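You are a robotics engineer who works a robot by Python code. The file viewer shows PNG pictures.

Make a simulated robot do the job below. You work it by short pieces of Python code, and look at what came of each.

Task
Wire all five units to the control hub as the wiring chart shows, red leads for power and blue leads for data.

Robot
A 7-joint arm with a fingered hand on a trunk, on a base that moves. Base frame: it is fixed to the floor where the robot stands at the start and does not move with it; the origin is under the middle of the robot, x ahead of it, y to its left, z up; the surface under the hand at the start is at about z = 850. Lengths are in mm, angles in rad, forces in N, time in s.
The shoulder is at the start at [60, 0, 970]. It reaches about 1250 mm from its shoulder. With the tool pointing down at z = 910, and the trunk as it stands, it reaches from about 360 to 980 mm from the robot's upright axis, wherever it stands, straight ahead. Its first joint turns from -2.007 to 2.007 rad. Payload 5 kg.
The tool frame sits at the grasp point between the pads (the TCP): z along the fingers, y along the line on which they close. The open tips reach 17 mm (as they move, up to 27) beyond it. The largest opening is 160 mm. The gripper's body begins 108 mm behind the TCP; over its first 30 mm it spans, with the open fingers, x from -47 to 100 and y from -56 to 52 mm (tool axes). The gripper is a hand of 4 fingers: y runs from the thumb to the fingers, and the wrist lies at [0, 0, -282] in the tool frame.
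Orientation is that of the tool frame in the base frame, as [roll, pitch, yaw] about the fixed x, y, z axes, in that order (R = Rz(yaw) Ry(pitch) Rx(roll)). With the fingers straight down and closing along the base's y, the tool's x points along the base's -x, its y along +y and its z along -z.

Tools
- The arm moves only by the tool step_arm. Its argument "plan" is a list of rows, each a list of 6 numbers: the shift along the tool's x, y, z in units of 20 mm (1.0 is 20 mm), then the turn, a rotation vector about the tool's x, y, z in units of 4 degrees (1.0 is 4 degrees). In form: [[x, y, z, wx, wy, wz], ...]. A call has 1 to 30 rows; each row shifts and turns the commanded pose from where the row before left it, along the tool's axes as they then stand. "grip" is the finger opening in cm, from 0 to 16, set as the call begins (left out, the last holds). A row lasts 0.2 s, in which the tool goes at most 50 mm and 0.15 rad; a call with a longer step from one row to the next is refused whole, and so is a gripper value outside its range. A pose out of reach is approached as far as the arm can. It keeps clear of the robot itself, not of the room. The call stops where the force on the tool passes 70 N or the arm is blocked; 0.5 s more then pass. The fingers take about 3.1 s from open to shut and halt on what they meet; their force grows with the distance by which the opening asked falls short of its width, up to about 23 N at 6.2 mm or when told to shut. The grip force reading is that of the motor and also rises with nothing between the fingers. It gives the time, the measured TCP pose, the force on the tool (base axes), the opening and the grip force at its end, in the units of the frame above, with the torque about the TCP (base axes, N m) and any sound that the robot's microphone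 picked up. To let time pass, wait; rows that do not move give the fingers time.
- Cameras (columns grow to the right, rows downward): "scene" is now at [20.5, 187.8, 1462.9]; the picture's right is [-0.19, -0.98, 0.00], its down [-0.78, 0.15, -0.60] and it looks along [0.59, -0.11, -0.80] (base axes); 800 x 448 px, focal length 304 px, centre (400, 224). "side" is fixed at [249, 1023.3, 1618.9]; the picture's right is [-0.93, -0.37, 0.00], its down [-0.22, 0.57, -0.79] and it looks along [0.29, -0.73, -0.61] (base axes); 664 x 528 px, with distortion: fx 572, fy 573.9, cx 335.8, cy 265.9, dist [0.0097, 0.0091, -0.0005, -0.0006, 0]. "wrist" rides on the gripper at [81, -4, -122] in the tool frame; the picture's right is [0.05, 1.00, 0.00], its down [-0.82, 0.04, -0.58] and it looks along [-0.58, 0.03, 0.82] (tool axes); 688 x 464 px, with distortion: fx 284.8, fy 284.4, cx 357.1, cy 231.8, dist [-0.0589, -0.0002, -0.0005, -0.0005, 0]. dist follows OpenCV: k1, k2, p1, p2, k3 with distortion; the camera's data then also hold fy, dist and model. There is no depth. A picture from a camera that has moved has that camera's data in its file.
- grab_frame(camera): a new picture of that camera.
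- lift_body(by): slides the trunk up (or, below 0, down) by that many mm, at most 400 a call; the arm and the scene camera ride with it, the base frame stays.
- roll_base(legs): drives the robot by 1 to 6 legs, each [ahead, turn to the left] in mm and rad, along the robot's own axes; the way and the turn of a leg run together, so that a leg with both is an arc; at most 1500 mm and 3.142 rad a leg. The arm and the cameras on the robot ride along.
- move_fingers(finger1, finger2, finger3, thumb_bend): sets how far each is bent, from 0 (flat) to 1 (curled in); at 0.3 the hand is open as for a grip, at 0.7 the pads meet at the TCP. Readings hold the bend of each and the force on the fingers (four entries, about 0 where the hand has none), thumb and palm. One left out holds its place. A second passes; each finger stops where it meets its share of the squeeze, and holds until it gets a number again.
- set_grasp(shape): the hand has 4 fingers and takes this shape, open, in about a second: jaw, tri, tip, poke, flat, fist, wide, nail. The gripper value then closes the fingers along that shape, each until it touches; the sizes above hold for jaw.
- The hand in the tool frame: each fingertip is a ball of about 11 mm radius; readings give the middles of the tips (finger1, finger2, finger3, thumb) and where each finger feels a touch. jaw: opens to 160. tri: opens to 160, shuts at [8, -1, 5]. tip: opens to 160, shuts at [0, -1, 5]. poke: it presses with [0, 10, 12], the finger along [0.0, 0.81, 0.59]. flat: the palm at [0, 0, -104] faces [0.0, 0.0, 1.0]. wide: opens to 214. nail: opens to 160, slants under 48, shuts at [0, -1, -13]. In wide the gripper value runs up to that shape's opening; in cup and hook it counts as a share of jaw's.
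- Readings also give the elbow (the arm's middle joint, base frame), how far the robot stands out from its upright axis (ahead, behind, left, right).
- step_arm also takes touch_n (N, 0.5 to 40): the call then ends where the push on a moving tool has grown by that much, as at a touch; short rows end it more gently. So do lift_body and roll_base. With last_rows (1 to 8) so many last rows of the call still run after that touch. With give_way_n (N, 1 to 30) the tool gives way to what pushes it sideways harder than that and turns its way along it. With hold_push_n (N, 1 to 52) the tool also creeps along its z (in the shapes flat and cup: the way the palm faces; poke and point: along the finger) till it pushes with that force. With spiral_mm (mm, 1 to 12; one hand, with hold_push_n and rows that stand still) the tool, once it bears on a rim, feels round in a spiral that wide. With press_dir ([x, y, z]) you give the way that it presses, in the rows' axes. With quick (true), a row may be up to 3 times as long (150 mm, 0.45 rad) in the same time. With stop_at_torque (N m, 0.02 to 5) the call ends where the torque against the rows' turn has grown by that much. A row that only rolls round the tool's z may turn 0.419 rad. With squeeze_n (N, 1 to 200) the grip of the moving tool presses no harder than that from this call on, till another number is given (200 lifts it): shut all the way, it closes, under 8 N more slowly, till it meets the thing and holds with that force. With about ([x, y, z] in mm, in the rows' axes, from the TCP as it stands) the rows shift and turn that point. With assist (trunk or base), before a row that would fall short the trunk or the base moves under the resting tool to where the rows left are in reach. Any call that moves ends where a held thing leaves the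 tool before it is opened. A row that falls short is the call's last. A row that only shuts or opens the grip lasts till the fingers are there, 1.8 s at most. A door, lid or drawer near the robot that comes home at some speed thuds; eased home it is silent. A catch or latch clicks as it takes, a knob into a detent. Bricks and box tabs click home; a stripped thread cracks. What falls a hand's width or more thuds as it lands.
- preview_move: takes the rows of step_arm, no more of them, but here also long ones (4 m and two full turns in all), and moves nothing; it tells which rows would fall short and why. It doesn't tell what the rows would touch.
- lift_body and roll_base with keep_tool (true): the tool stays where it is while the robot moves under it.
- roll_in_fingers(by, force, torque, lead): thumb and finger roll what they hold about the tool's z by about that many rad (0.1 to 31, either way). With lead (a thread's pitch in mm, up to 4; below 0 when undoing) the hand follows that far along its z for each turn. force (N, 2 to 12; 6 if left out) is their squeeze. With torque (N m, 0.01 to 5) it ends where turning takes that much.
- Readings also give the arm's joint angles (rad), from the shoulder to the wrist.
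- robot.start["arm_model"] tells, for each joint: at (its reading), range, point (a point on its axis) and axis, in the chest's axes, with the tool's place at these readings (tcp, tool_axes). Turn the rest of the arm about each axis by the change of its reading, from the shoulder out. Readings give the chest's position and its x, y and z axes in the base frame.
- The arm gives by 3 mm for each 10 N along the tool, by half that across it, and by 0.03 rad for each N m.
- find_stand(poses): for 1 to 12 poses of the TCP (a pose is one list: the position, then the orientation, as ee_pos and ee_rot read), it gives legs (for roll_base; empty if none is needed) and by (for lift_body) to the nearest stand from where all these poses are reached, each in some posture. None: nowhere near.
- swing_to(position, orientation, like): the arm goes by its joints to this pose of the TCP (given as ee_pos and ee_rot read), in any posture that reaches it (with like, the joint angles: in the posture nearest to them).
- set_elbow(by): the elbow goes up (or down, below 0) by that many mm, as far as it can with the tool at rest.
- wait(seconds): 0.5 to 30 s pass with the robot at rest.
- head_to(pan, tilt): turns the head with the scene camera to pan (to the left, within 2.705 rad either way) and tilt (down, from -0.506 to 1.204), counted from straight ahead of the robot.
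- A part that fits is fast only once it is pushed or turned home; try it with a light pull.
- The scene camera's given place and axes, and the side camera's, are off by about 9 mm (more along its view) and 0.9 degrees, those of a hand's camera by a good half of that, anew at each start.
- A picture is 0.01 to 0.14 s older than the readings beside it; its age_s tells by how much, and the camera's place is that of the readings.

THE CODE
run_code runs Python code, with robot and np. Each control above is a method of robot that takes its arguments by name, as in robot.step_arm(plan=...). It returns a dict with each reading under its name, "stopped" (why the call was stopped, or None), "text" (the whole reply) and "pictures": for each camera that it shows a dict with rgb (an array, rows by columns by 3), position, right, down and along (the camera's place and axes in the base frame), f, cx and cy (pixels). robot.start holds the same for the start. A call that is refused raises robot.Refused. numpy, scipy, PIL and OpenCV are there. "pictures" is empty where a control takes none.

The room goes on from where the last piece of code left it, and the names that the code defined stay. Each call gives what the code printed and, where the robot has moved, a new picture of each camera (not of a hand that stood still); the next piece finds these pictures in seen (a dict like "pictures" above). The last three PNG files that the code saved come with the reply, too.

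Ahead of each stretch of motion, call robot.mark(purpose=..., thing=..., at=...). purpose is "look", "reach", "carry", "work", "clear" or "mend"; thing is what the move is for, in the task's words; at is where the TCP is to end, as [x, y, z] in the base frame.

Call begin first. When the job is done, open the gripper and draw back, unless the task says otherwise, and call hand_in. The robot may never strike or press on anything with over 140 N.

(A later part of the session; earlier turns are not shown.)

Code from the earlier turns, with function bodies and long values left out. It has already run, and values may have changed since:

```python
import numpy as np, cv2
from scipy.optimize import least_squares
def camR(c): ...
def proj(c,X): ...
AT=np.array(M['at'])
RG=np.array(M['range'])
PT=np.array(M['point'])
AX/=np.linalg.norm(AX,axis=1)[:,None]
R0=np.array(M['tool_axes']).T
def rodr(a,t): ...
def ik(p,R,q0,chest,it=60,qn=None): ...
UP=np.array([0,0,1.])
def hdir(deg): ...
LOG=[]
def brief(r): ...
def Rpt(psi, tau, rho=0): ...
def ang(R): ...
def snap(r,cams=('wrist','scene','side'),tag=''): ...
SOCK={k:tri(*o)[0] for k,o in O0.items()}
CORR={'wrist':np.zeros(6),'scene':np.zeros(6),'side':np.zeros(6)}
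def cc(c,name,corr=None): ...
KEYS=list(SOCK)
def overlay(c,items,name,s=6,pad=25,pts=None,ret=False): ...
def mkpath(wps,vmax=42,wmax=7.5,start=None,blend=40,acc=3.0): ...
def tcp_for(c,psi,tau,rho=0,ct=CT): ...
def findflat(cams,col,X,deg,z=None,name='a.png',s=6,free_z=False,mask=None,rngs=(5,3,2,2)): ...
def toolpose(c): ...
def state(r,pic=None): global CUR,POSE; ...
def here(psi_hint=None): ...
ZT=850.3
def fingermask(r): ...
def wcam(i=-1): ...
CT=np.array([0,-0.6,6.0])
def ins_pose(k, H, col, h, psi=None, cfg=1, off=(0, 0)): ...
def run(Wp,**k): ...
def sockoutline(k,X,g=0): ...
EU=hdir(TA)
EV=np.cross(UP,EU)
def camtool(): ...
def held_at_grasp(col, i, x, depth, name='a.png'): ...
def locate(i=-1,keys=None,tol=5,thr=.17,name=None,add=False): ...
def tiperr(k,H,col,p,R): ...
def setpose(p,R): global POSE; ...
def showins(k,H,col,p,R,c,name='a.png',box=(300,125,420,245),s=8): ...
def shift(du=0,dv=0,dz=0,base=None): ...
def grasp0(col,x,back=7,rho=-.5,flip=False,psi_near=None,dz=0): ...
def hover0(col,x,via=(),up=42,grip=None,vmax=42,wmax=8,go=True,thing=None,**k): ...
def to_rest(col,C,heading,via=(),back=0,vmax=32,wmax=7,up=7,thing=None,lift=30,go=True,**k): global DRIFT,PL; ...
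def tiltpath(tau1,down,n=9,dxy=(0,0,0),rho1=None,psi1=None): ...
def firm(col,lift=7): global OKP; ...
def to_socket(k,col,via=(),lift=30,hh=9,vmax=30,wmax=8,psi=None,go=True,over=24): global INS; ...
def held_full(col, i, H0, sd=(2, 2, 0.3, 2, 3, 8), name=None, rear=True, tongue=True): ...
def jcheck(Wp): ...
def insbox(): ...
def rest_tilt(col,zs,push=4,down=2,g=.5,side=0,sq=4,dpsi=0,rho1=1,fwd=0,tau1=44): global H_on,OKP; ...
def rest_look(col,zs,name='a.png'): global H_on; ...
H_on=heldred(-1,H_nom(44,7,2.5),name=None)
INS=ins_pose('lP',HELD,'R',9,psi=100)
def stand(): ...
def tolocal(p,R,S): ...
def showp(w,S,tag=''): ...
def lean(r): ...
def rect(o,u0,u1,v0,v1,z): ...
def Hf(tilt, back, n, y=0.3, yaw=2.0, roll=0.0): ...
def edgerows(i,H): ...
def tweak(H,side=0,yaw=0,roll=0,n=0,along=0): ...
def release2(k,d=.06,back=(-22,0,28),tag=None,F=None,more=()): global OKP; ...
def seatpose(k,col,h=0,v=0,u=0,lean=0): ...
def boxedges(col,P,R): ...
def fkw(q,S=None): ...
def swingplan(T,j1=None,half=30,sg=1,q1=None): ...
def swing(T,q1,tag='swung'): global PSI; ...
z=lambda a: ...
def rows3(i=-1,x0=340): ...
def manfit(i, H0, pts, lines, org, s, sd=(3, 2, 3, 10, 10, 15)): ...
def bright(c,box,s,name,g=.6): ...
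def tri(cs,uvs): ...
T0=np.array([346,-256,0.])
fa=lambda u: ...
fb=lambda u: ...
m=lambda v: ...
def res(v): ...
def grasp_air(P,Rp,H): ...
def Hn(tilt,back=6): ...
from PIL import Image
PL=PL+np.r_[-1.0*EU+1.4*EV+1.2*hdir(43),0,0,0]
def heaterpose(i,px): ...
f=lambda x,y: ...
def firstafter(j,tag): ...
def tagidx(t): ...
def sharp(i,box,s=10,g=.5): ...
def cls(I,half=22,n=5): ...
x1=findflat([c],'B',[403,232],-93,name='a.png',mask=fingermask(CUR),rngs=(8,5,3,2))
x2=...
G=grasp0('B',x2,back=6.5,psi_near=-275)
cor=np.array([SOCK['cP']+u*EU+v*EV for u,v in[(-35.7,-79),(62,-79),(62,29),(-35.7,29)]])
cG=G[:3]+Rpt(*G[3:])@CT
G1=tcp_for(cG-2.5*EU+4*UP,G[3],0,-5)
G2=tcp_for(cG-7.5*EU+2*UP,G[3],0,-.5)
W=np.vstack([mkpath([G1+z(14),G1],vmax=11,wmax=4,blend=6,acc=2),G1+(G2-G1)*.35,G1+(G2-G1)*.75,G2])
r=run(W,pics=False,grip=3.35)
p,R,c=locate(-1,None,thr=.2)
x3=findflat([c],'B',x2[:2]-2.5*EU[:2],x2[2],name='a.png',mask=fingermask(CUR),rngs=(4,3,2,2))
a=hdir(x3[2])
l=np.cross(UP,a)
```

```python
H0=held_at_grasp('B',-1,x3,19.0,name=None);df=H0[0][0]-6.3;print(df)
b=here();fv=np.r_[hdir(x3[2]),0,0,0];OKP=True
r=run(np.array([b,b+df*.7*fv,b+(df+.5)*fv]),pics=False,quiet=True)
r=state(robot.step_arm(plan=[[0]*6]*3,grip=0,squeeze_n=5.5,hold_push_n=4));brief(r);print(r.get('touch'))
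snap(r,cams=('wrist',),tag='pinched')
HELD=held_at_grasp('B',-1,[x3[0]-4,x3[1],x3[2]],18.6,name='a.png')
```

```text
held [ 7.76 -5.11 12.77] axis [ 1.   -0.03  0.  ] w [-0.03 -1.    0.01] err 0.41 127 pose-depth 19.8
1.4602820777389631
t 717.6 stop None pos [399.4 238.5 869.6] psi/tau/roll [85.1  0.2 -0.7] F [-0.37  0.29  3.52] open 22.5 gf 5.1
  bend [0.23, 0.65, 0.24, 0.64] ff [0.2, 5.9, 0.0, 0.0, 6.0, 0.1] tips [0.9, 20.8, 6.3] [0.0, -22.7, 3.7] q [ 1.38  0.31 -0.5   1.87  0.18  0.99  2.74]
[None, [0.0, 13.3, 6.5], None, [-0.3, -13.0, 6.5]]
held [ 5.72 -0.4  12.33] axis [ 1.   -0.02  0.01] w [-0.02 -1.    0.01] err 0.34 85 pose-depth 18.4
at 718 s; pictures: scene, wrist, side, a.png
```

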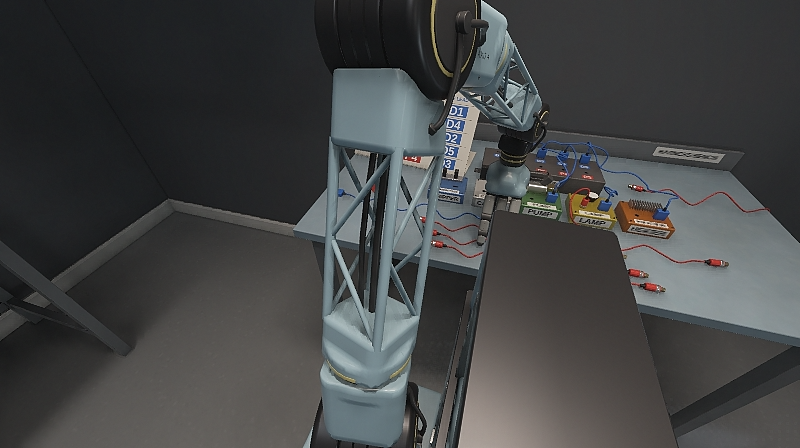

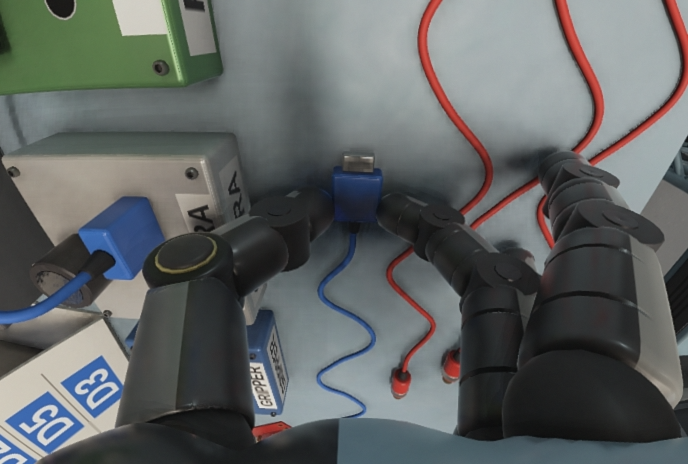

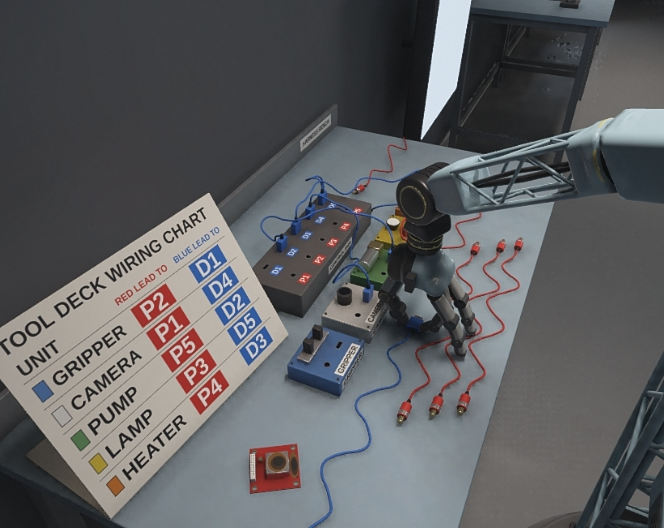

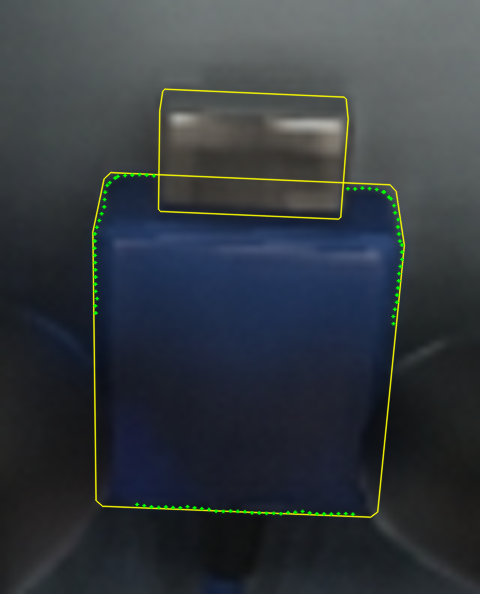

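```python
AP=SOCK['cP']-36.7*EU+29*EV;AP[2]=886.9
C=AP+6.0*hdir(-49);h=here()
via=[np.r_[402,275,930,-258,0,-.6],np.r_[440,312,936,-234,0,-.6]]
r=to_rest('B',C,-49,via=via,back=-HELD[0][0],lift=42,up=8,vmax=24,wmax=6,thing='blue lead for the gripper')
p,R,c=locate(-1,None,thr=.2);print(p-POSE[0]);setpose(p,R);print(here()-PL)
H1=held_full('B',-1,HELD,sd=(2,2,.5,3,4,10),name='a.png');overlay(c,[cor],'b.png',4,40)
```

```text
place [ 468.43  300.7   905.5  -229.95    0.28   -0.66] [(np.float64(0.3), 'unit c', 'thumb'), (np.float64(1.3), 'unit g', 'thumb'), (np.float64(9.7), 'table', 'f3d'), (np.float64(27.5), 'feat g', 'thumb')]
clear: table/nail 0.1@0, table/f2 1.1@0, table/thumb 2.1@0, table/f3d 3.1@0
14 rows; every row is in reach
t 720.8 stop None pos [468.1 300.6 910.6] psi/tau/roll [129.8  -0.2  -0.5] F [-0.6 -0.1  0.1] open 22.5 gf 5.3
  bend [0.24, 0.65, 0.25, 0.64] ff [0.0, 5.3, 0.0, 0.1, 5.2, 0.0] tips [0.9, 20.8, 6.3] [0.0, -22.7, 3.7] q [ 1.4   0.36 -0.35  1.68  0.14  1.12  2.13]
  miss [ 1.47  0.15 -2.08 -0.18 -0.52  0.11] []
[None, [-1.0, 13.1, 5.4], None, [0.6, -12.3, 5.9]]
locate [ 2.74 -0.77 -0.19  0.69  1.24  0.47] {'cP': (np.float64(0.07), [0.0, -0.0])}
[-1.58 -2.59 -0.37]
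[-0.1  -2.45  5.54 -0.16 -0.48  0.18]
full [ 0.37  0.31 -0.27 -1.21 -0.71  5.63  0.06] held [ 5.44 -0.49 13.13] axis [ 0.99 -0.    0.1 ] w [-0.01 -1.    0.03] 56 43 err 0.16
at 721 s; pictures: scene, wrist, side, a.png, b.png
```

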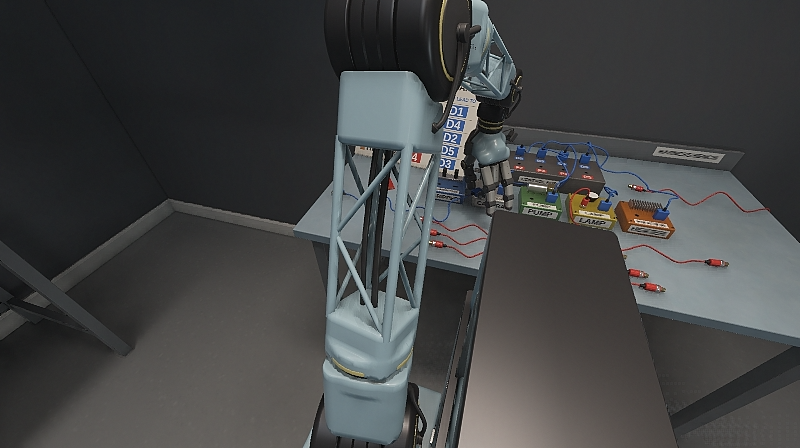

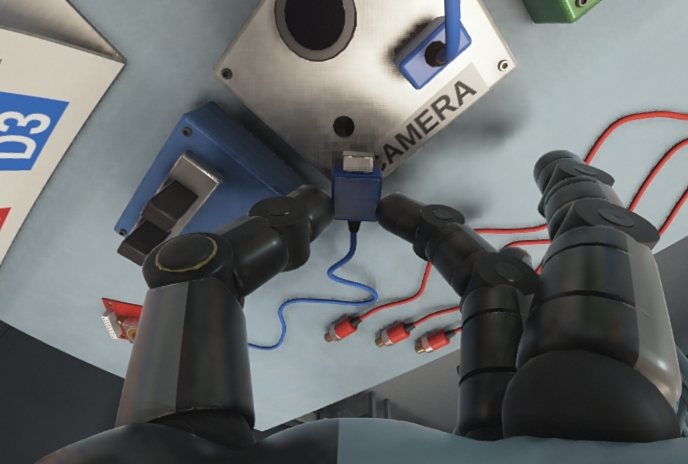

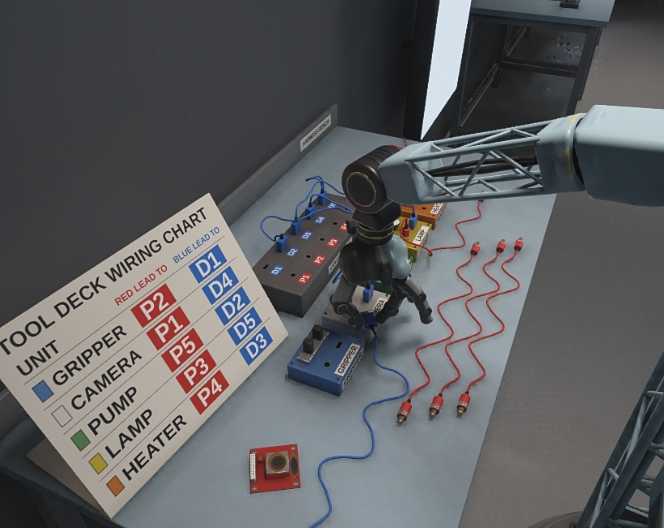

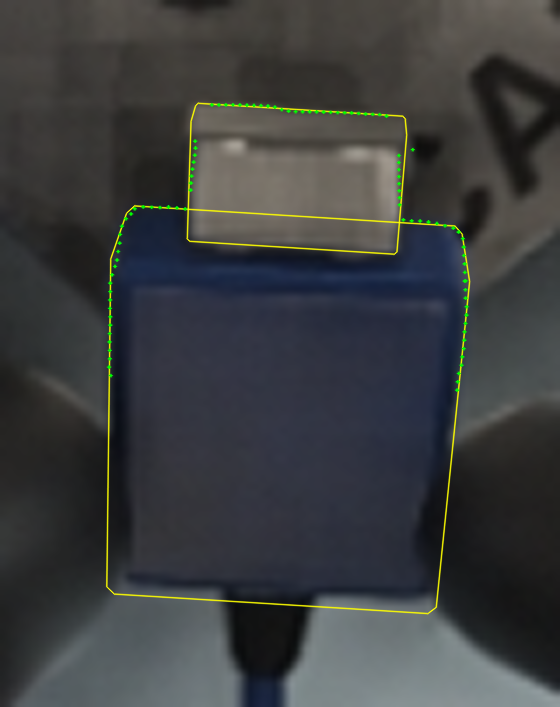

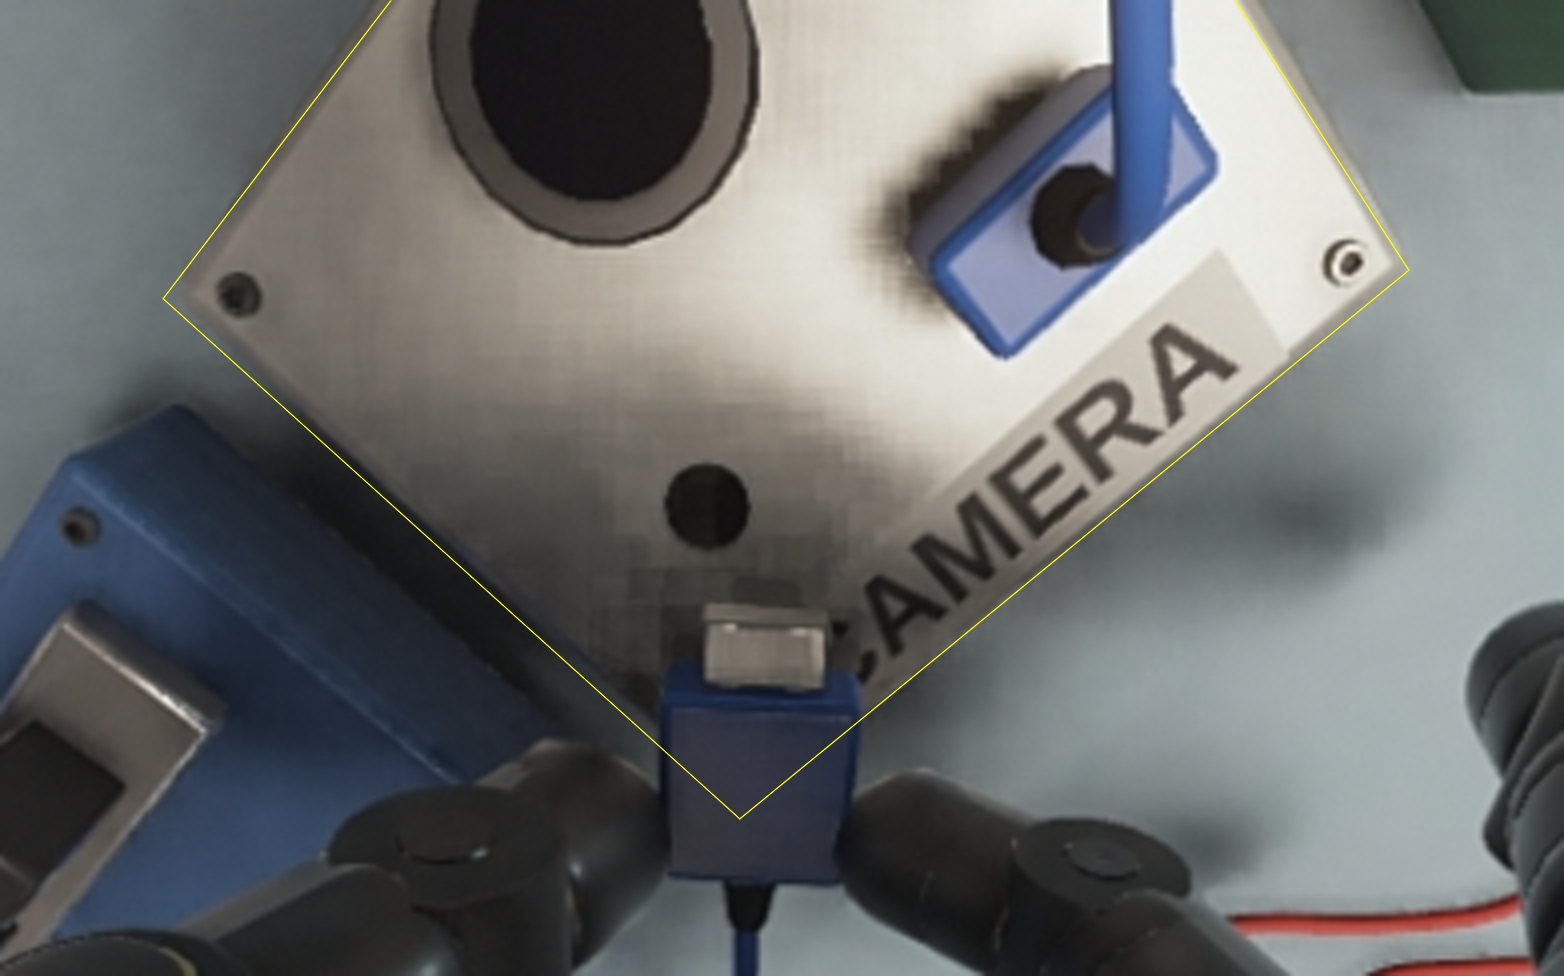

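```python
PL=PL+np.r_[2.3*hdir(-49)-.6*hdir(41),0,0,0]
hp=rest_tilt('B',886.9,push=3.8,down=3.8,g=.9,fwd=0,tau1=47,rho1=1)
```

```text
contact True dz -1.8 dxy [0.88 2.29]
t 726.0 stop None pos [465.8 304.8 897.3] psi/tau/roll [130.   36.2   0.9] F [-1.1 -0.9  0.5] open 20.8 gf 4.3
  bend [0.19, 0.66, 0.19, 0.65] ff [0.0, 2.4, 0.0, 0.0, 2.1, 0.1] tips [-0.3, 18.6, 5.0] [-0.3, -21.8, 3.3] q [ 1.1   0.21 -0.41  2.06 -0.75  0.6   3.  ]
  miss [ -0.04   0.12   2.92   0.31 -10.72  -0.24] []
!! ["out of reach, approached as far as the arm can: row 11 (row 11: the arm would meet the robot's body; short by 1.0 mm and 0.087 rad)"]
[None, [-0.2, 13.9, 5.7], None, [-0.5, -11.7, 4.5]]
locate [ 2.29 -0.84 -0.18  0.79  1.3   0.43] {'cP': (np.float64(0.03), [0.0, -0.0])}
full [-0.8  -0.7  -0.16  0.3   2.17  0.81  0.07] held [ 4.64 -0.08  8.07] axis [ 0.8  -0.04  0.6 ] w [-0.02 -1.   -0.04] 72 47 err 0.10
pinch height 5.0 plug ypr [-47.89   0.8    0.31] tips [array([ -6.5, -18.5,  -0.2]), array([-6. , 22. ,  0.4])] lowest -0.5
at 726 s; pictures: scene, wrist, side, a.png
```

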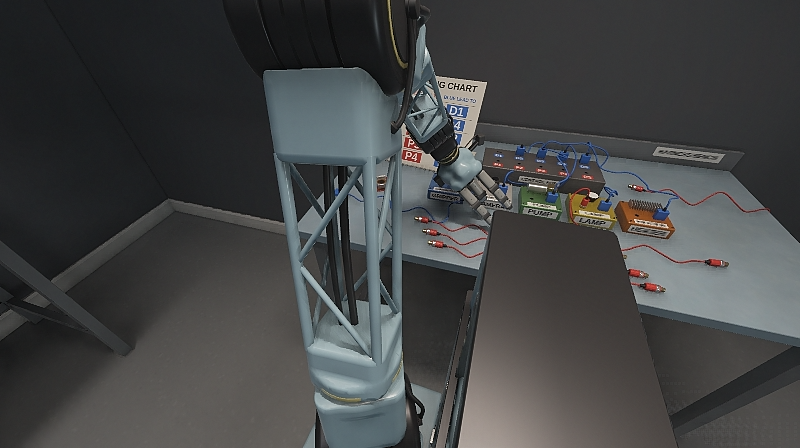

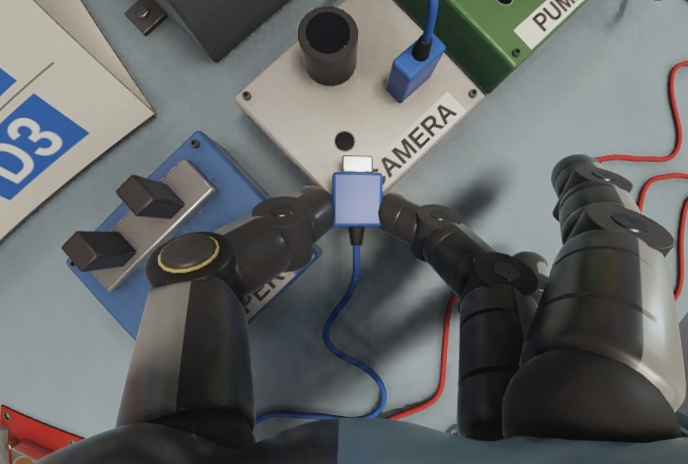

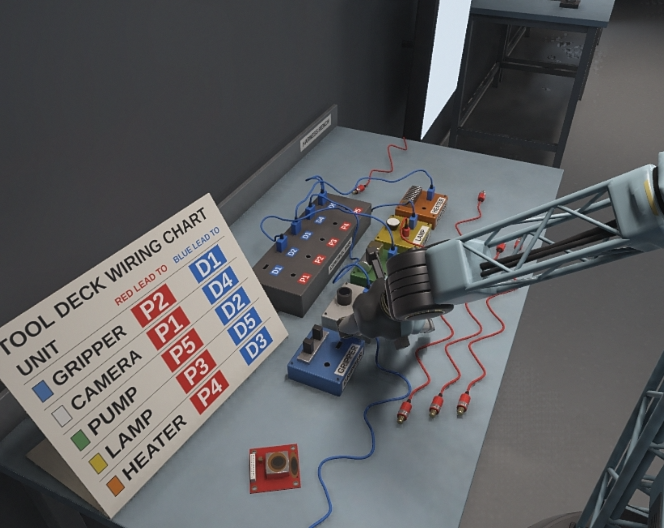

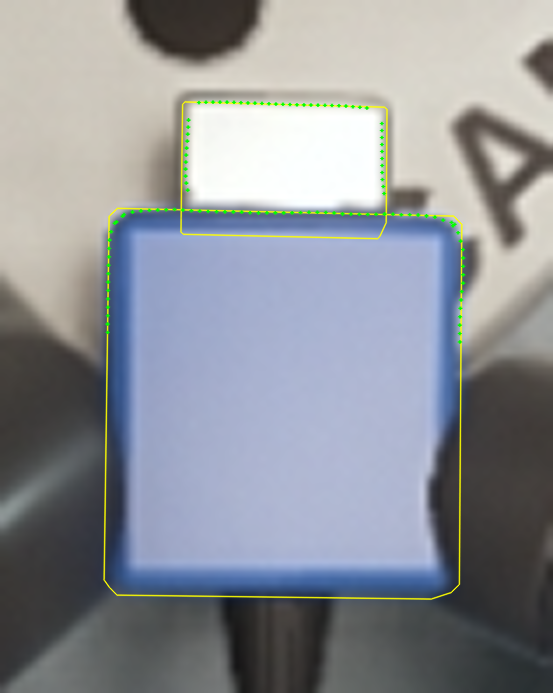

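```python
OKP=True;b=here()
r=run(tiltpath(b[4]-.5,2.2,n=4,psi1=b[3]+1.0),pics=False);print(r.get('touch'))
snap(r,cams=('wrist',),tag='tilted');hp=rest_look('B',886.9)
print(cls(ins_pose('gD',Hn(35,6),'B',-9.8)))
```

```text
t 727.3 stop None pos [465.3 303.5 893.3] psi/tau/roll [130.9  35.8   0.7] F [-2.8  1.6  1.3] open 21.2 gf 3.9
  bend [0.19, 0.66, 0.19, 0.65] ff [0.1, 4.5, 0.0, 0.0, 1.8, 0.0] tips [0.2, 19.4, 5.6] [-0.2, -21.3, 2.8] q [ 1.1   0.21 -0.41  2.07 -0.74  0.58  2.98]
  miss [ 0.65  3.09  1.31 -0.17  0.08 -0.19] []
[None, [3.9, 15.9, 13.9], None, [-0.2, -12.4, 4.0]]
locate [ 2.65 -0.78 -0.17  0.74  1.34  0.45] {'cP': (np.float64(0.03), [0.0, -0.0])}
full [ 0.62 -0.98 -0.12  0.4   2.56 -4.55  0.15] held [6.74 0.2  7.14] axis [ 0.85 -0.04  0.52] w [-0.02 -1.   -0.04] 77 49 err 0.12
pinch height 3.6 plug ypr [-46.7   -4.56   0.29] tips [array([ -7.2, -19. ,  -1.7]), array([-7.3, 21.8, -0.4])] lowest -0.8
[(5.5, 'unit g', 'nail'), (13.3, 'feat g', 'f2'), (20.9, 'unit c', 'thumb'), (31.2, 'table', 'f1'), (61.6, 'plug cD', 'thumb')]
at 727 s; pictures: scene, wrist, side, a.png
```

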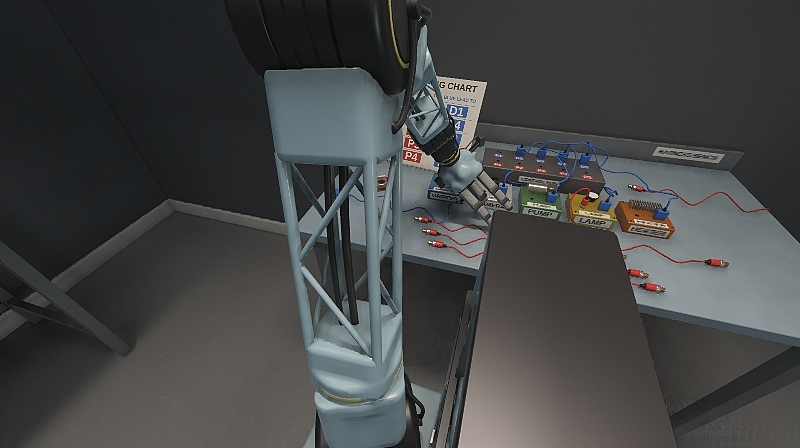

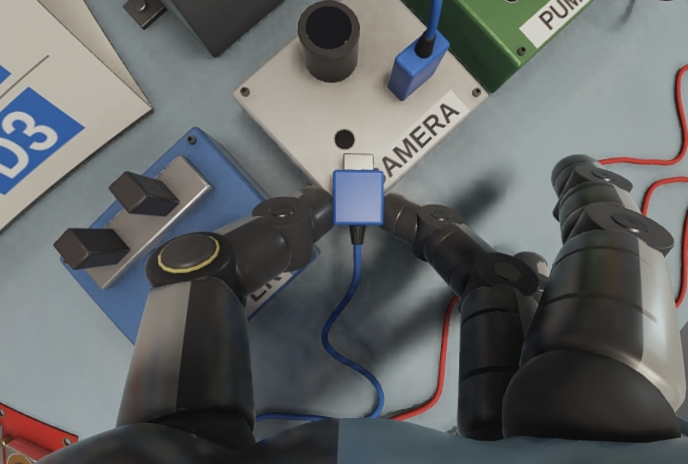

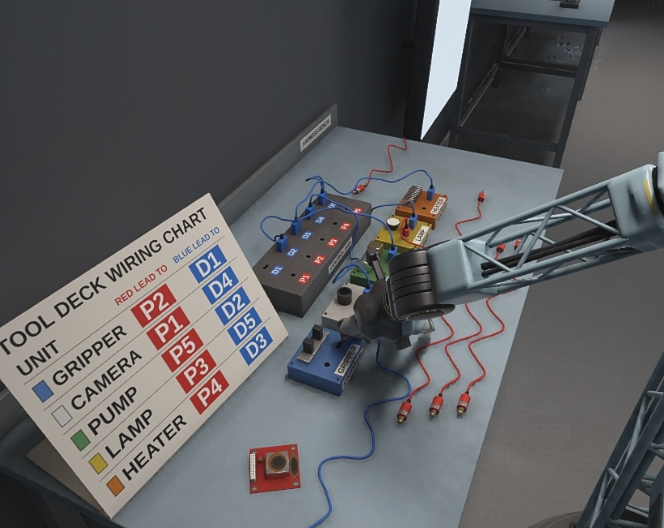

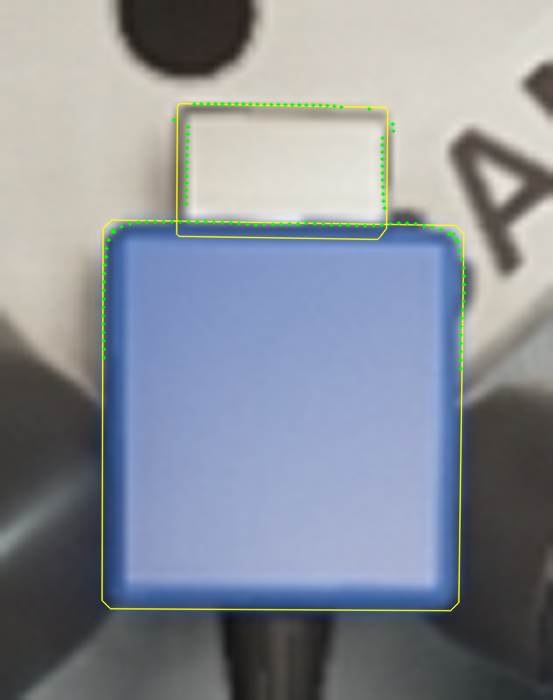

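```python
HELD=H_on
robot.mark(purpose='carry',thing='blue lead for the gripper',at=(here()[:3]+[0,0,9]).round().tolist())
r=firm('B',9)
HELD=held_full('B',-1,HELD,sd=(1.5,1.5,1.5,3,4,8),name='a.png')
print([np.round(HELD[1].T@(np.array(CUR['fingertips'][k])-HELD[0]),1) for k in(1,3)])
h=here()
via=[np.r_[465,320,985,-205,10,0],np.r_[480,350,1000,-100,-10,0],np.r_[497,358,985,-25,-40,0]]
Wp=to_socket('gD','B',via=via,lift=45,go=False,over=24)
```

```text
t 730.1 stop None pos [467.  302.9 902.5] psi/tau/roll [131.1  35.8   0.6] F [ 0.05 -0.15  0.01] open 133.4 gf 19.0
  bend [0.01, 0.67, 0.01, 0.66] ff [0.1, 19.1, 0.0, 0.0, 19.1, 0.0] tips [-0.9, 17.8, 6.1] [0.6, -19.6, 2.6] q [ 1.1   0.2  -0.41  2.06 -0.73  0.6   2.96]
[None, [0.2, 13.4, 5.5], None, [-0.2, -12.4, 3.7]]
full [-0.6  -0.2  -1.04 -0.07 -0.17  6.17 -0.11] held [5.53 0.39 8.44] axis [ 0.79 -0.04  0.61] w [-0.02 -1.   -0.04] 76 46 err 0.10
[array([ -7.2, -17.2,  -1.8]), array([-6.7, 20.3,  1.3])]
ins [501.46 358.21 928.84  -2.44 -52.46   2.31] [(np.float64(4.8), 'unit g', 'nail'), (np.float64(12.8), 'feat g', 'f2'), (np.float64(19.5), 'unit c', 'thumb'), (np.float64(38.1), 'table', 'f1')]
clear: unit c/f2 4.9@0, unit c/thumb 6.4@0, unit g/thumb 7.2@0, unit c/nail 8.0@0
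36 rows; would fall short: row 18 (row 18: joint 1 at its end (1 is at the shoulder); short by 24.0 mm and 0.07 rad; another posture of the arm reaches the last pose; with assist the robot looks for a place from which the rows are in reach)
at 730 s; pictures: scene, wrist, side, a.png
```

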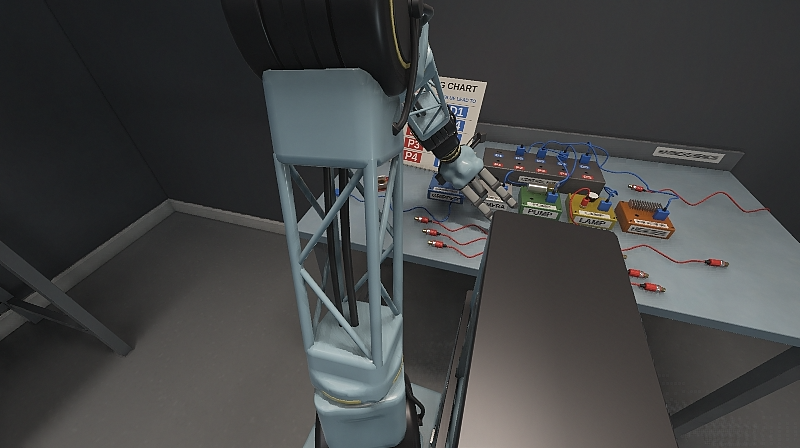

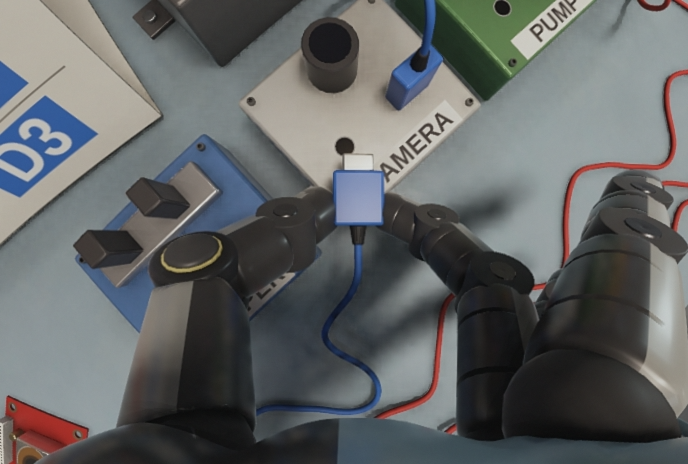

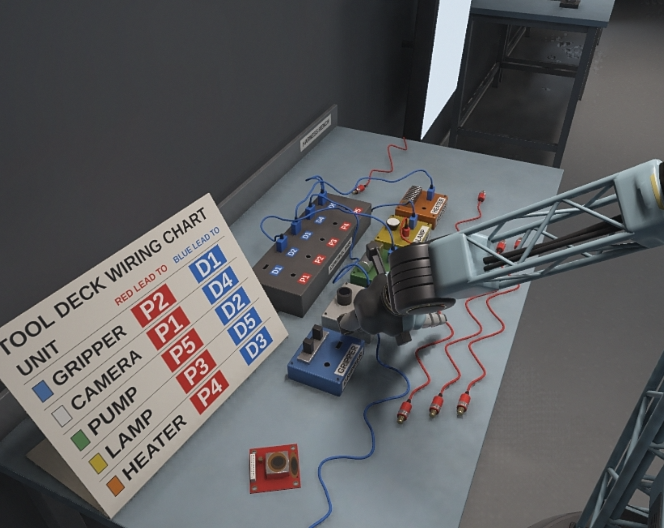

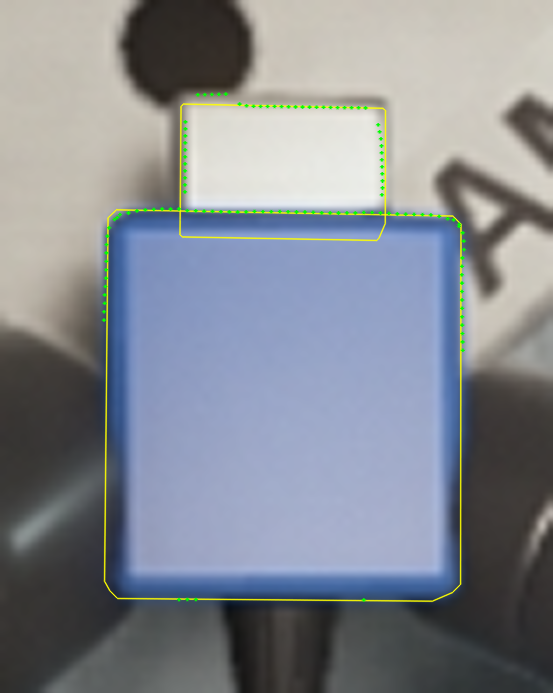

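```python
S=stand();print(S,RG.T)
for dz in(0,80,160,240):
    S2=S+[0,0,dz,0]
    for T in(INS+z(-19),INS+z(40)):
        pl,Rl=tolocal(T[:3],Rpt(*T[3:]),S2);q,e=ik(pl,Rl,[1.6,.3,0,2.1,0,-.1,-1.6],np.zeros(3),it=40);print(dz,np.round(q,2),'%.4f'%e)
```

```text
[-166.7   367.3   900.      1.47] [[ 1.09 -0.31 -2.57  0.03 -2.86 -2.01 -3.  ]
 [ 1.95  2.71  2.57  2.57  2.86  2.01  3.  ]]
0 [ 1.09  0.05 -0.06  1.57 -0.41  0.67 -0.98] 0.0000
0 [ 1.09  0.06 -0.07  1.43 -0.36  0.79 -1.06] 0.0000
80 [ 1.09  0.06 -0.07  1.74 -0.53  0.52 -0.85] 0.0000
80 [ 1.1   0.05 -0.05  1.62 -0.44  0.63 -0.95] 0.0000
160 [ 1.09  0.09 -0.07  1.87 -0.73  0.38 -0.62] 0.0000
160 [ 1.09  0.06 -0.07  1.77 -0.57  0.48 -0.8 ] 0.0000
240 [ 1.95  0.2   0.91  2.04  1.6  -0.45 -3.  ] 0.0427
240 [ 1.09  0.11 -0.07  1.9  -0.82  0.35 -0.53] 0.0000
at 730 s; pictures: none, as the robot has not moved
```

```python
print(fkw(np.array(CUR['joint angles']))[0],CUR['ee_pos']); print(robot.start['arm_model'])
```

```text
[867.53 212.1  948.17] [467.0, 302.9, 902.5]
{'at': [0.37612, 0.16441, 0.41521, 1.62403, -0.0672, 1.36729, -1.52315], 'range': [[-1.95477, 1.95477], [-0.31416, 2.70526], [-2.56563, 2.56563], [0.03491, 2.56563], [-2.86234, 2.86234], [-2.00713, 2.00713], [-3.00197, 3.00197]], 'point': [[59.9, 0.0, -99.9], [59.9, -0.1, 0.1], [82.7, -9.1, 147.8], [178.6, -28.2, 486.1], [331.7, -23.8, 498.5], [638.2, -9.1, 435.1], [638.2, -9.1, 365.1]], 'axis': [[0.0001, 0.0001, -1.0], [0.3673, 0.9301, 0.0001], [0.1522, -0.0602, 0.9865], [-0.0341, 0.9972, 0.0661], [0.9782, 0.0468, -0.2021], [-0.0477, 0.9989, 0.0003], [-0.0001, 0.0003, -1.0]], 'slides': [False, False, False, False, False, False, False], 'tcp': [638.2, -9.1, 153.4], 'tool_axes': [[-1.0, -0.0001, 0.0001], [-0.0001, 1.0, 0.0003], [-0.0001, 0.0003, -1.0]]}
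at 730 s; pictures: none, as the robot has not moved
```

```python
_AM=robot.start['arm_model']
_PT=np.array(_AM['point']);_AX=np.array(_AM['axis']);_AX/=np.linalg.norm(_AX,axis=1)[:,None];_AT=np.array(_AM['at']);_T0=np.array(_AM['tcp']);_R0=np.array(_AM['tool_axes']).T
print(np.abs(PT-_PT).max(),np.abs(AX-_AX).max(),np.abs(AT-_AT).max(),np.shape(T0),np.shape(R0))
def fk(q,full=False):
    R=np.eye(3);t=np.zeros(3);pts=[];axs=[]
    for i in range(7):
        p=R@_PT[i]+t;a=R@_AX[i];pts.append(p);axs.append(a)
        Q=rodr(a,q[i]-_AT[i]);R=Q@R;t=Q@(t-p)+p
    if full: return R@_T0+t,R@_R0,np.array(pts),np.array(axs)
    return R@_T0+t,R@_R0
print(fkw(np.array(CUR['joint angles']))[0],CUR['ee_pos'],ang(fkw(np.array(CUR['joint angles']))[1]))
for dz in(0,80,160,240):
    S2=S+[0,0,dz,0]
    for T in(INS+z(-19),INS+z(40)):
        pl,Rl=tolocal(T[:3],Rpt(*T[3:]),S2);q,e=ik(pl,Rl,[1.6,.3,0,2.1,0,-.1,-1.6],np.zeros(3),it=40);print(dz,np.round(q,2),'%.4f'%e)
```

```text
0.0 0.0 0.0 (3,) (3, 3)
[467.01 298.53 903.55] [467.0, 302.9, 902.5] [130.67  35.96   0.65]
0 [ 1.94  0.12  0.34  2.28 -0.41 -0.18 -1.22] 0.0001
0 [ 1.95  0.03  0.34  2.22 -1.34 -0.1  -0.27] 0.0000
80 [ 1.89  0.26  0.3   2.34 -0.14 -0.36 -1.52] 0.0000
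80 [ 1.95  0.16  0.35  2.3  -0.27 -0.22 -1.37] 0.0000
160 [ 1.81  0.43  0.21  2.37 -0.1  -0.55 -1.59] 0.0001
160 [ 1.87  0.31  0.28  2.35 -0.12 -0.41 -1.55] 0.0000
240 [ 1.75  0.61  0.15  2.36 -0.1  -0.73 -1.6 ] 0.0000
240 [ 1.79  0.47  0.19  2.37 -0.1  -0.6  -1.59] 0.0000
at 730 s; pictures: none, as the robot has not moved
```

```python
robot.mark(purpose='carry',thing='blue lead to the gripper data socket',at=INS[:3].round().tolist())
r=state(robot.lift_body(by=140));brief(r);lean(r)
via=[np.r_[465,325,1035,-200,10,0],np.r_[480,352,1015,-95,-8,0],np.r_[497,358,985,-18,-30,0]]
Wp=to_socket('gD','B',via=via,lift=0,go=False,over=24,wmax=8.4);jcheck(Wp)
```

```text
t 732.4 stop None pos [ 465.6  302.2 1043.4] psi/tau/roll [131.1  35.8   0.6] F [-0.4 -0.3  0.7] open 133.1 gf 19.4
  bend [0.01, 0.67, 0.01, 0.66] ff [0.1, 19.2, 0.0, 0.0, 19.3, 0.0] tips [-0.9, 17.8, 6.1] [0.6, -19.6, 2.6] q [ 1.11  0.2  -0.4   2.06 -0.73  0.6   2.96]
ins [501.46 358.21 928.84  -2.44 -52.46   2.31] [(np.float64(4.8), 'unit g', 'nail'), (np.float64(12.8), 'feat g', 'f2'), (np.float64(19.5), 'unit c', 'thumb'), (np.float64(38.1), 'table', 'f1')]
clear: feat g/f2 18.3@33, feat g/thumb 19.1@33, feat g/nail 21.0@33, unit g/nail 31.3@33
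33 rows; every row is in reach
joint margins [0.01 0.5  1.98 0.21 1.95 0.91 0.04] j2min 0.19 ikerr 0.000 end [ 1.1   0.39 -0.58  2.36 -0.51 -0.55 -1.  ]
at 733 s; pictures: scene, wrist, side
```

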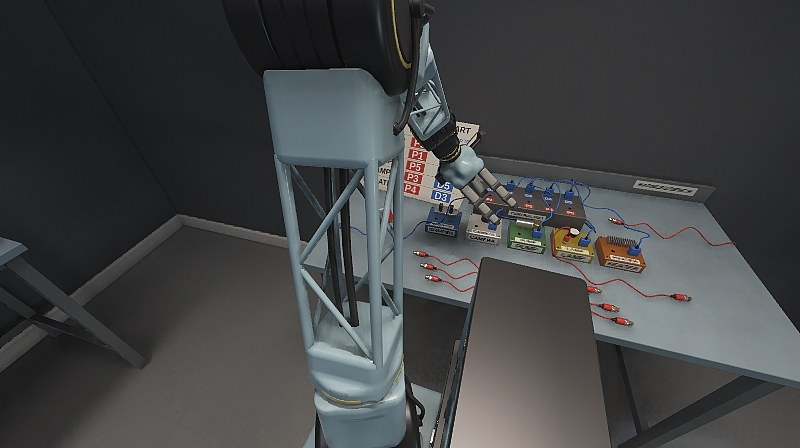

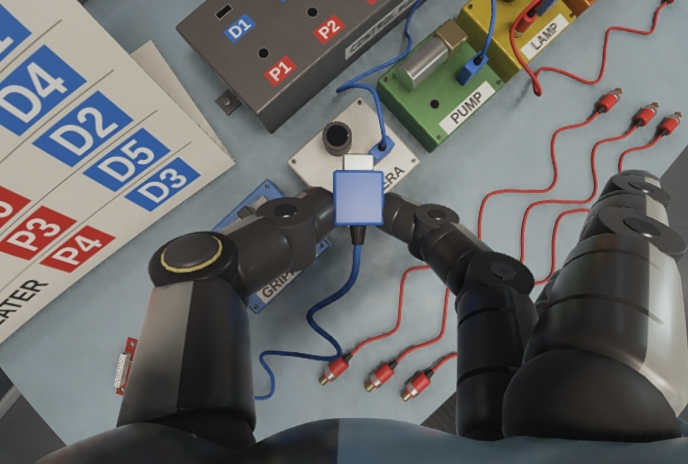

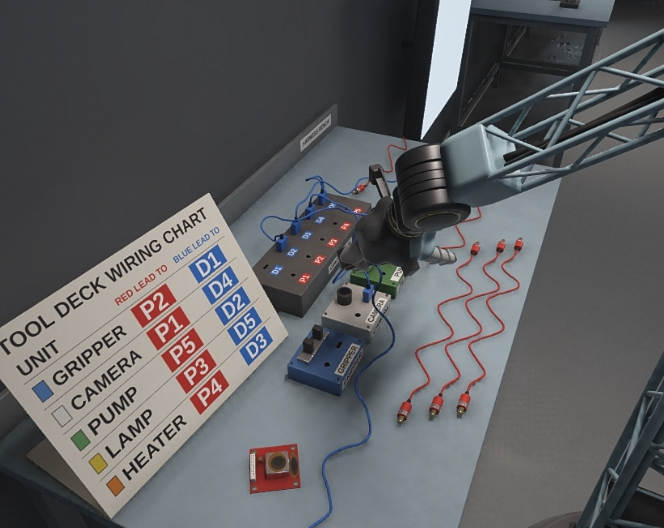

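```python
r=run(Wp,tag='hover gD');print(r.get('touch'))
p,R,c=locate(-1,[q for q in KEYS],thr=.22);setpose(p,R)
HELD=held_full('B',-1,HELD,sd=(1.5,1.5,.7,2,3,5),name='b.png')
e=tiperr('gD',HELD,'B',p,R);showins('gD',HELD,'B',p,R,c,s=6,box=insbox())
```

```text
t 742.5 stop None pos [498.1 358.3 930.9] psi/tau/roll [ -3.2 -51.    2.2] F [ 0.1 -0.1  0.1] open 133.1 gf 19.6
  bend [0.01, 0.67, 0.01, 0.66] ff [0.0, 19.7, 0.0, 0.0, 19.5, 0.0] tips [-0.9, 17.8, 6.1] [0.6, -19.6, 2.6] q [ 1.14  0.37 -0.53  2.35 -0.49 -0.49 -1.03]
  miss [-2.68 -2.37  2.12 -0.88  1.34 -0.19] []
[None, [0.0, 13.6, 4.5], None, [-0.5, -11.7, 3.6]]
locate [-0.47  0.02 -0.23  0.05 -0.55 -0.16] {'cP': (np.float64(0.19), [-0.1, 0.0])}
full [ 0.49 -0.23  0.07  0.45  0.3  -8.11  0.17] held [6.25 0.61 7.9 ] axis [ 0.87 -0.04  0.49] w [-0.02 -1.   -0.05] 64 50 err 0.12
tip rel. socket (u,v,h) [-7.59 -3.07 11.18] lean u,v [-9.41 -0.34] yaw -1.3
at 742 s; pictures: scene, wrist, side, b.png, a.png
```

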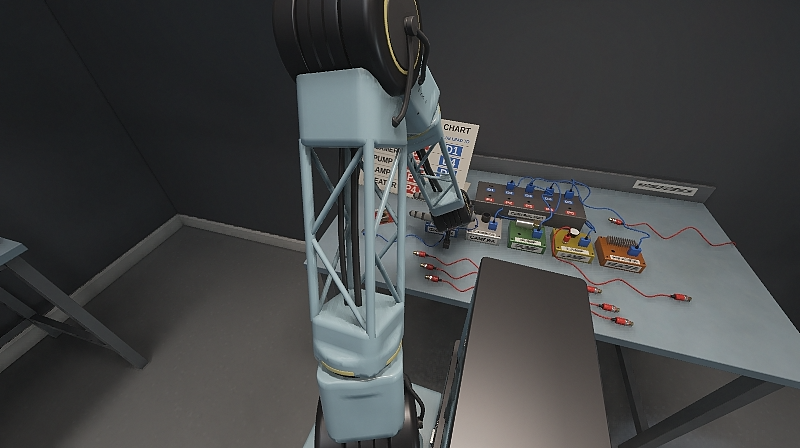

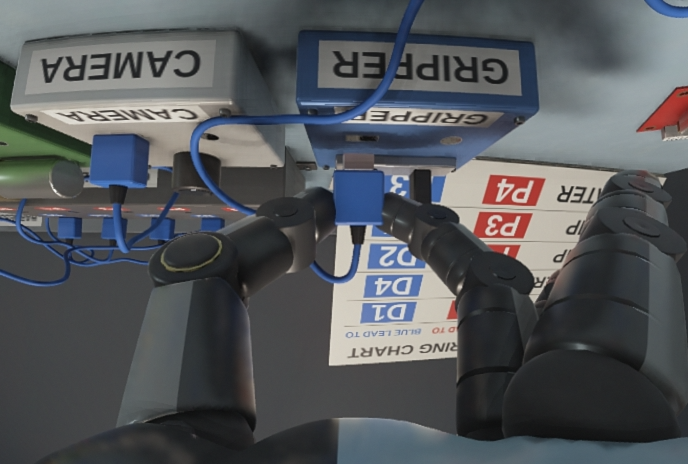

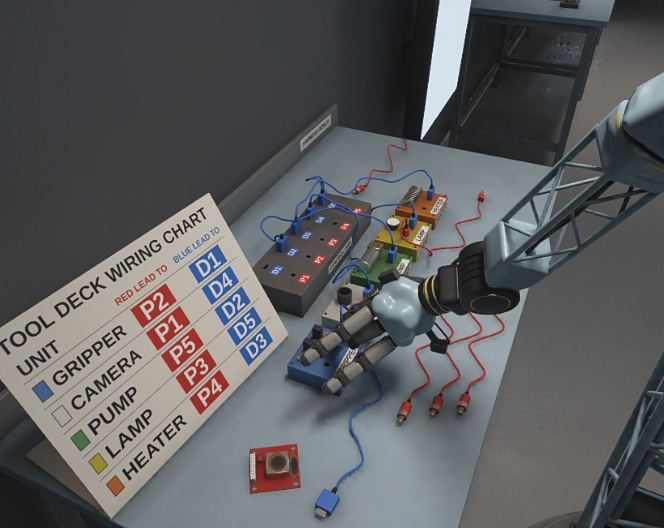

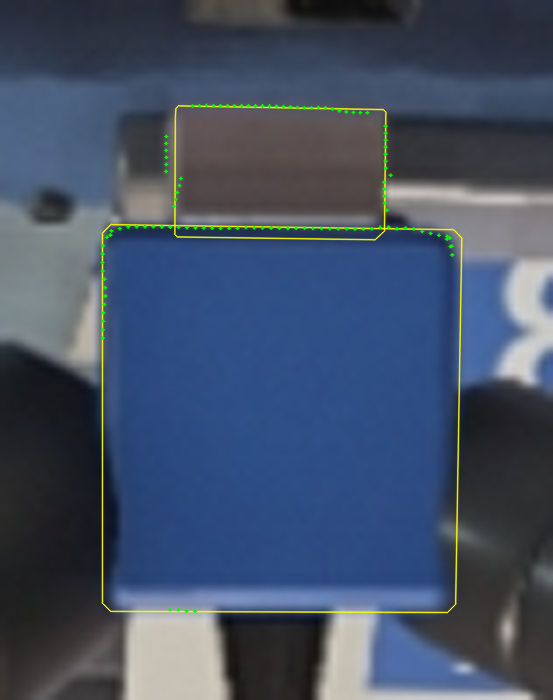

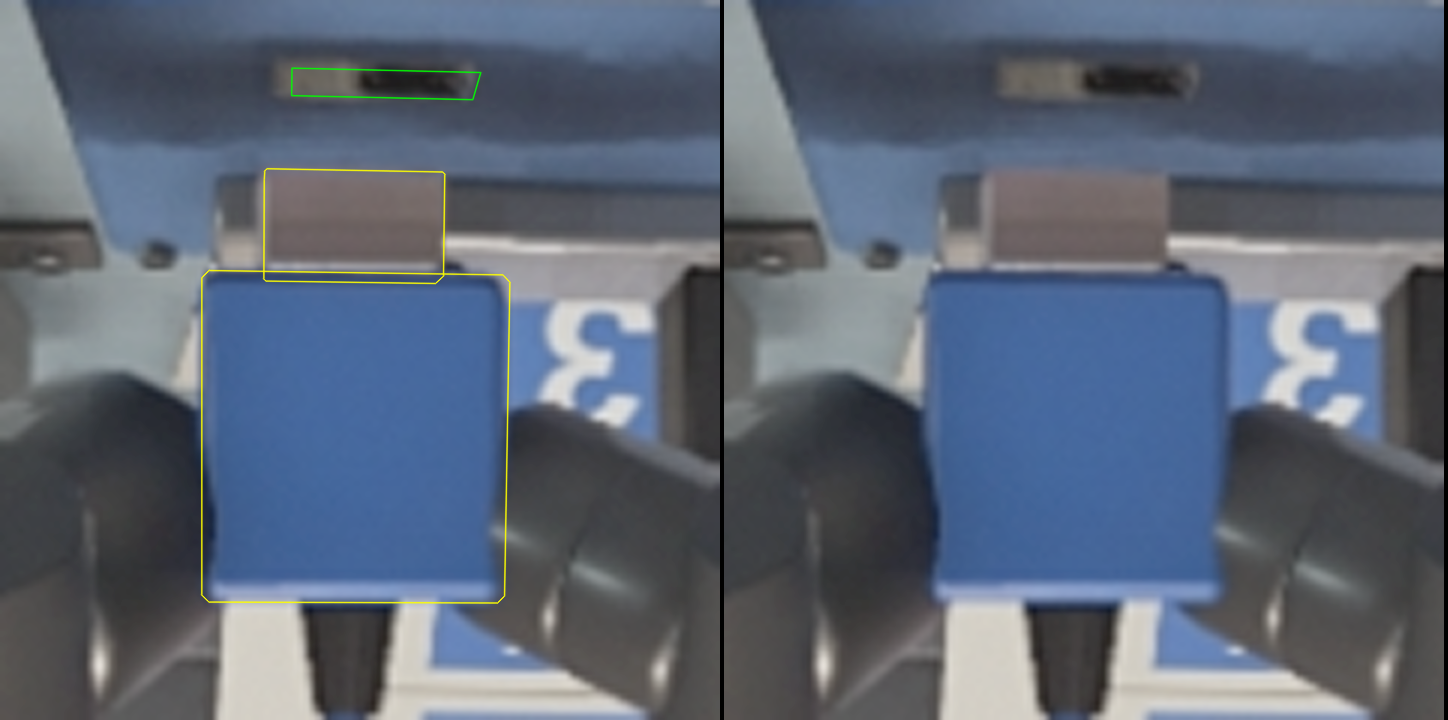

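```python
def locman(i,F,sd=(1,1,1,2.5,2.5,2.5)):
    raw=LOG[i]['wrist']
    def res(x):
        c=cc(raw,'wrist',CORR['wrist']+x)
        return np.r_[np.concatenate([(proj(c,SOCK[k] if isinstance(k,str) else np.array(k))-np.array(f))/.3 for k,f in F.items()]),x/np.array(sd)]
    s=least_squares(res,np.zeros(6));c=cc(raw,'wrist',CORR['wrist']+s.x);ct=camtool()
    R=camR(c)@camR(ct).T;p=c['position']-R@ct['position'];c['raw']=raw
    print('locman',np.round(s.x,2),np.round(s.fun[:-6]*.3,1));return p,R,c
def sockcrops(i,keys,name='a.png',s=12,hw=24,hh=12):
    w=wcam(i);ims=[];O={}
    for k in keys:
        q=np.round(proj(w,SOCK[k])).astype(int);O[k]=(q[0]-hw,q[1]-hh)
        im=w['rgb'][q[1]-hh:q[1]+hh,q[0]-hw:q[0]+hw].astype(float);im=(255*np.clip(im/np.percentile(im,99.5),0,1)**.8).astype(np.uint8)
        im=cv2.resize(im,None,fx=s,fy=s,interpolation=cv2.INTER_CUBIC);im2=im.copy()
        h=proj(w,sockoutline(k,SOCK[k]));cv2.polylines(im2,[np.round(((h-O[k]+.5)*s-.5)*16).astype(np.int32)],True,(0,255,0),1,cv2.LINE_AA,4)
        ims.append(np.vstack([im,im2]))
    Image.fromarray(np.hstack(ims)).save(name);return lambda k,x,y:np.array(O[k])+(np.array([x-keys.index(k)*2*hw*s,y])+.5)/s-.5
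fpx=sockcrops(-1,['cP','gD','gP'])
```

```text
at 742 s; pictures: a.png
```

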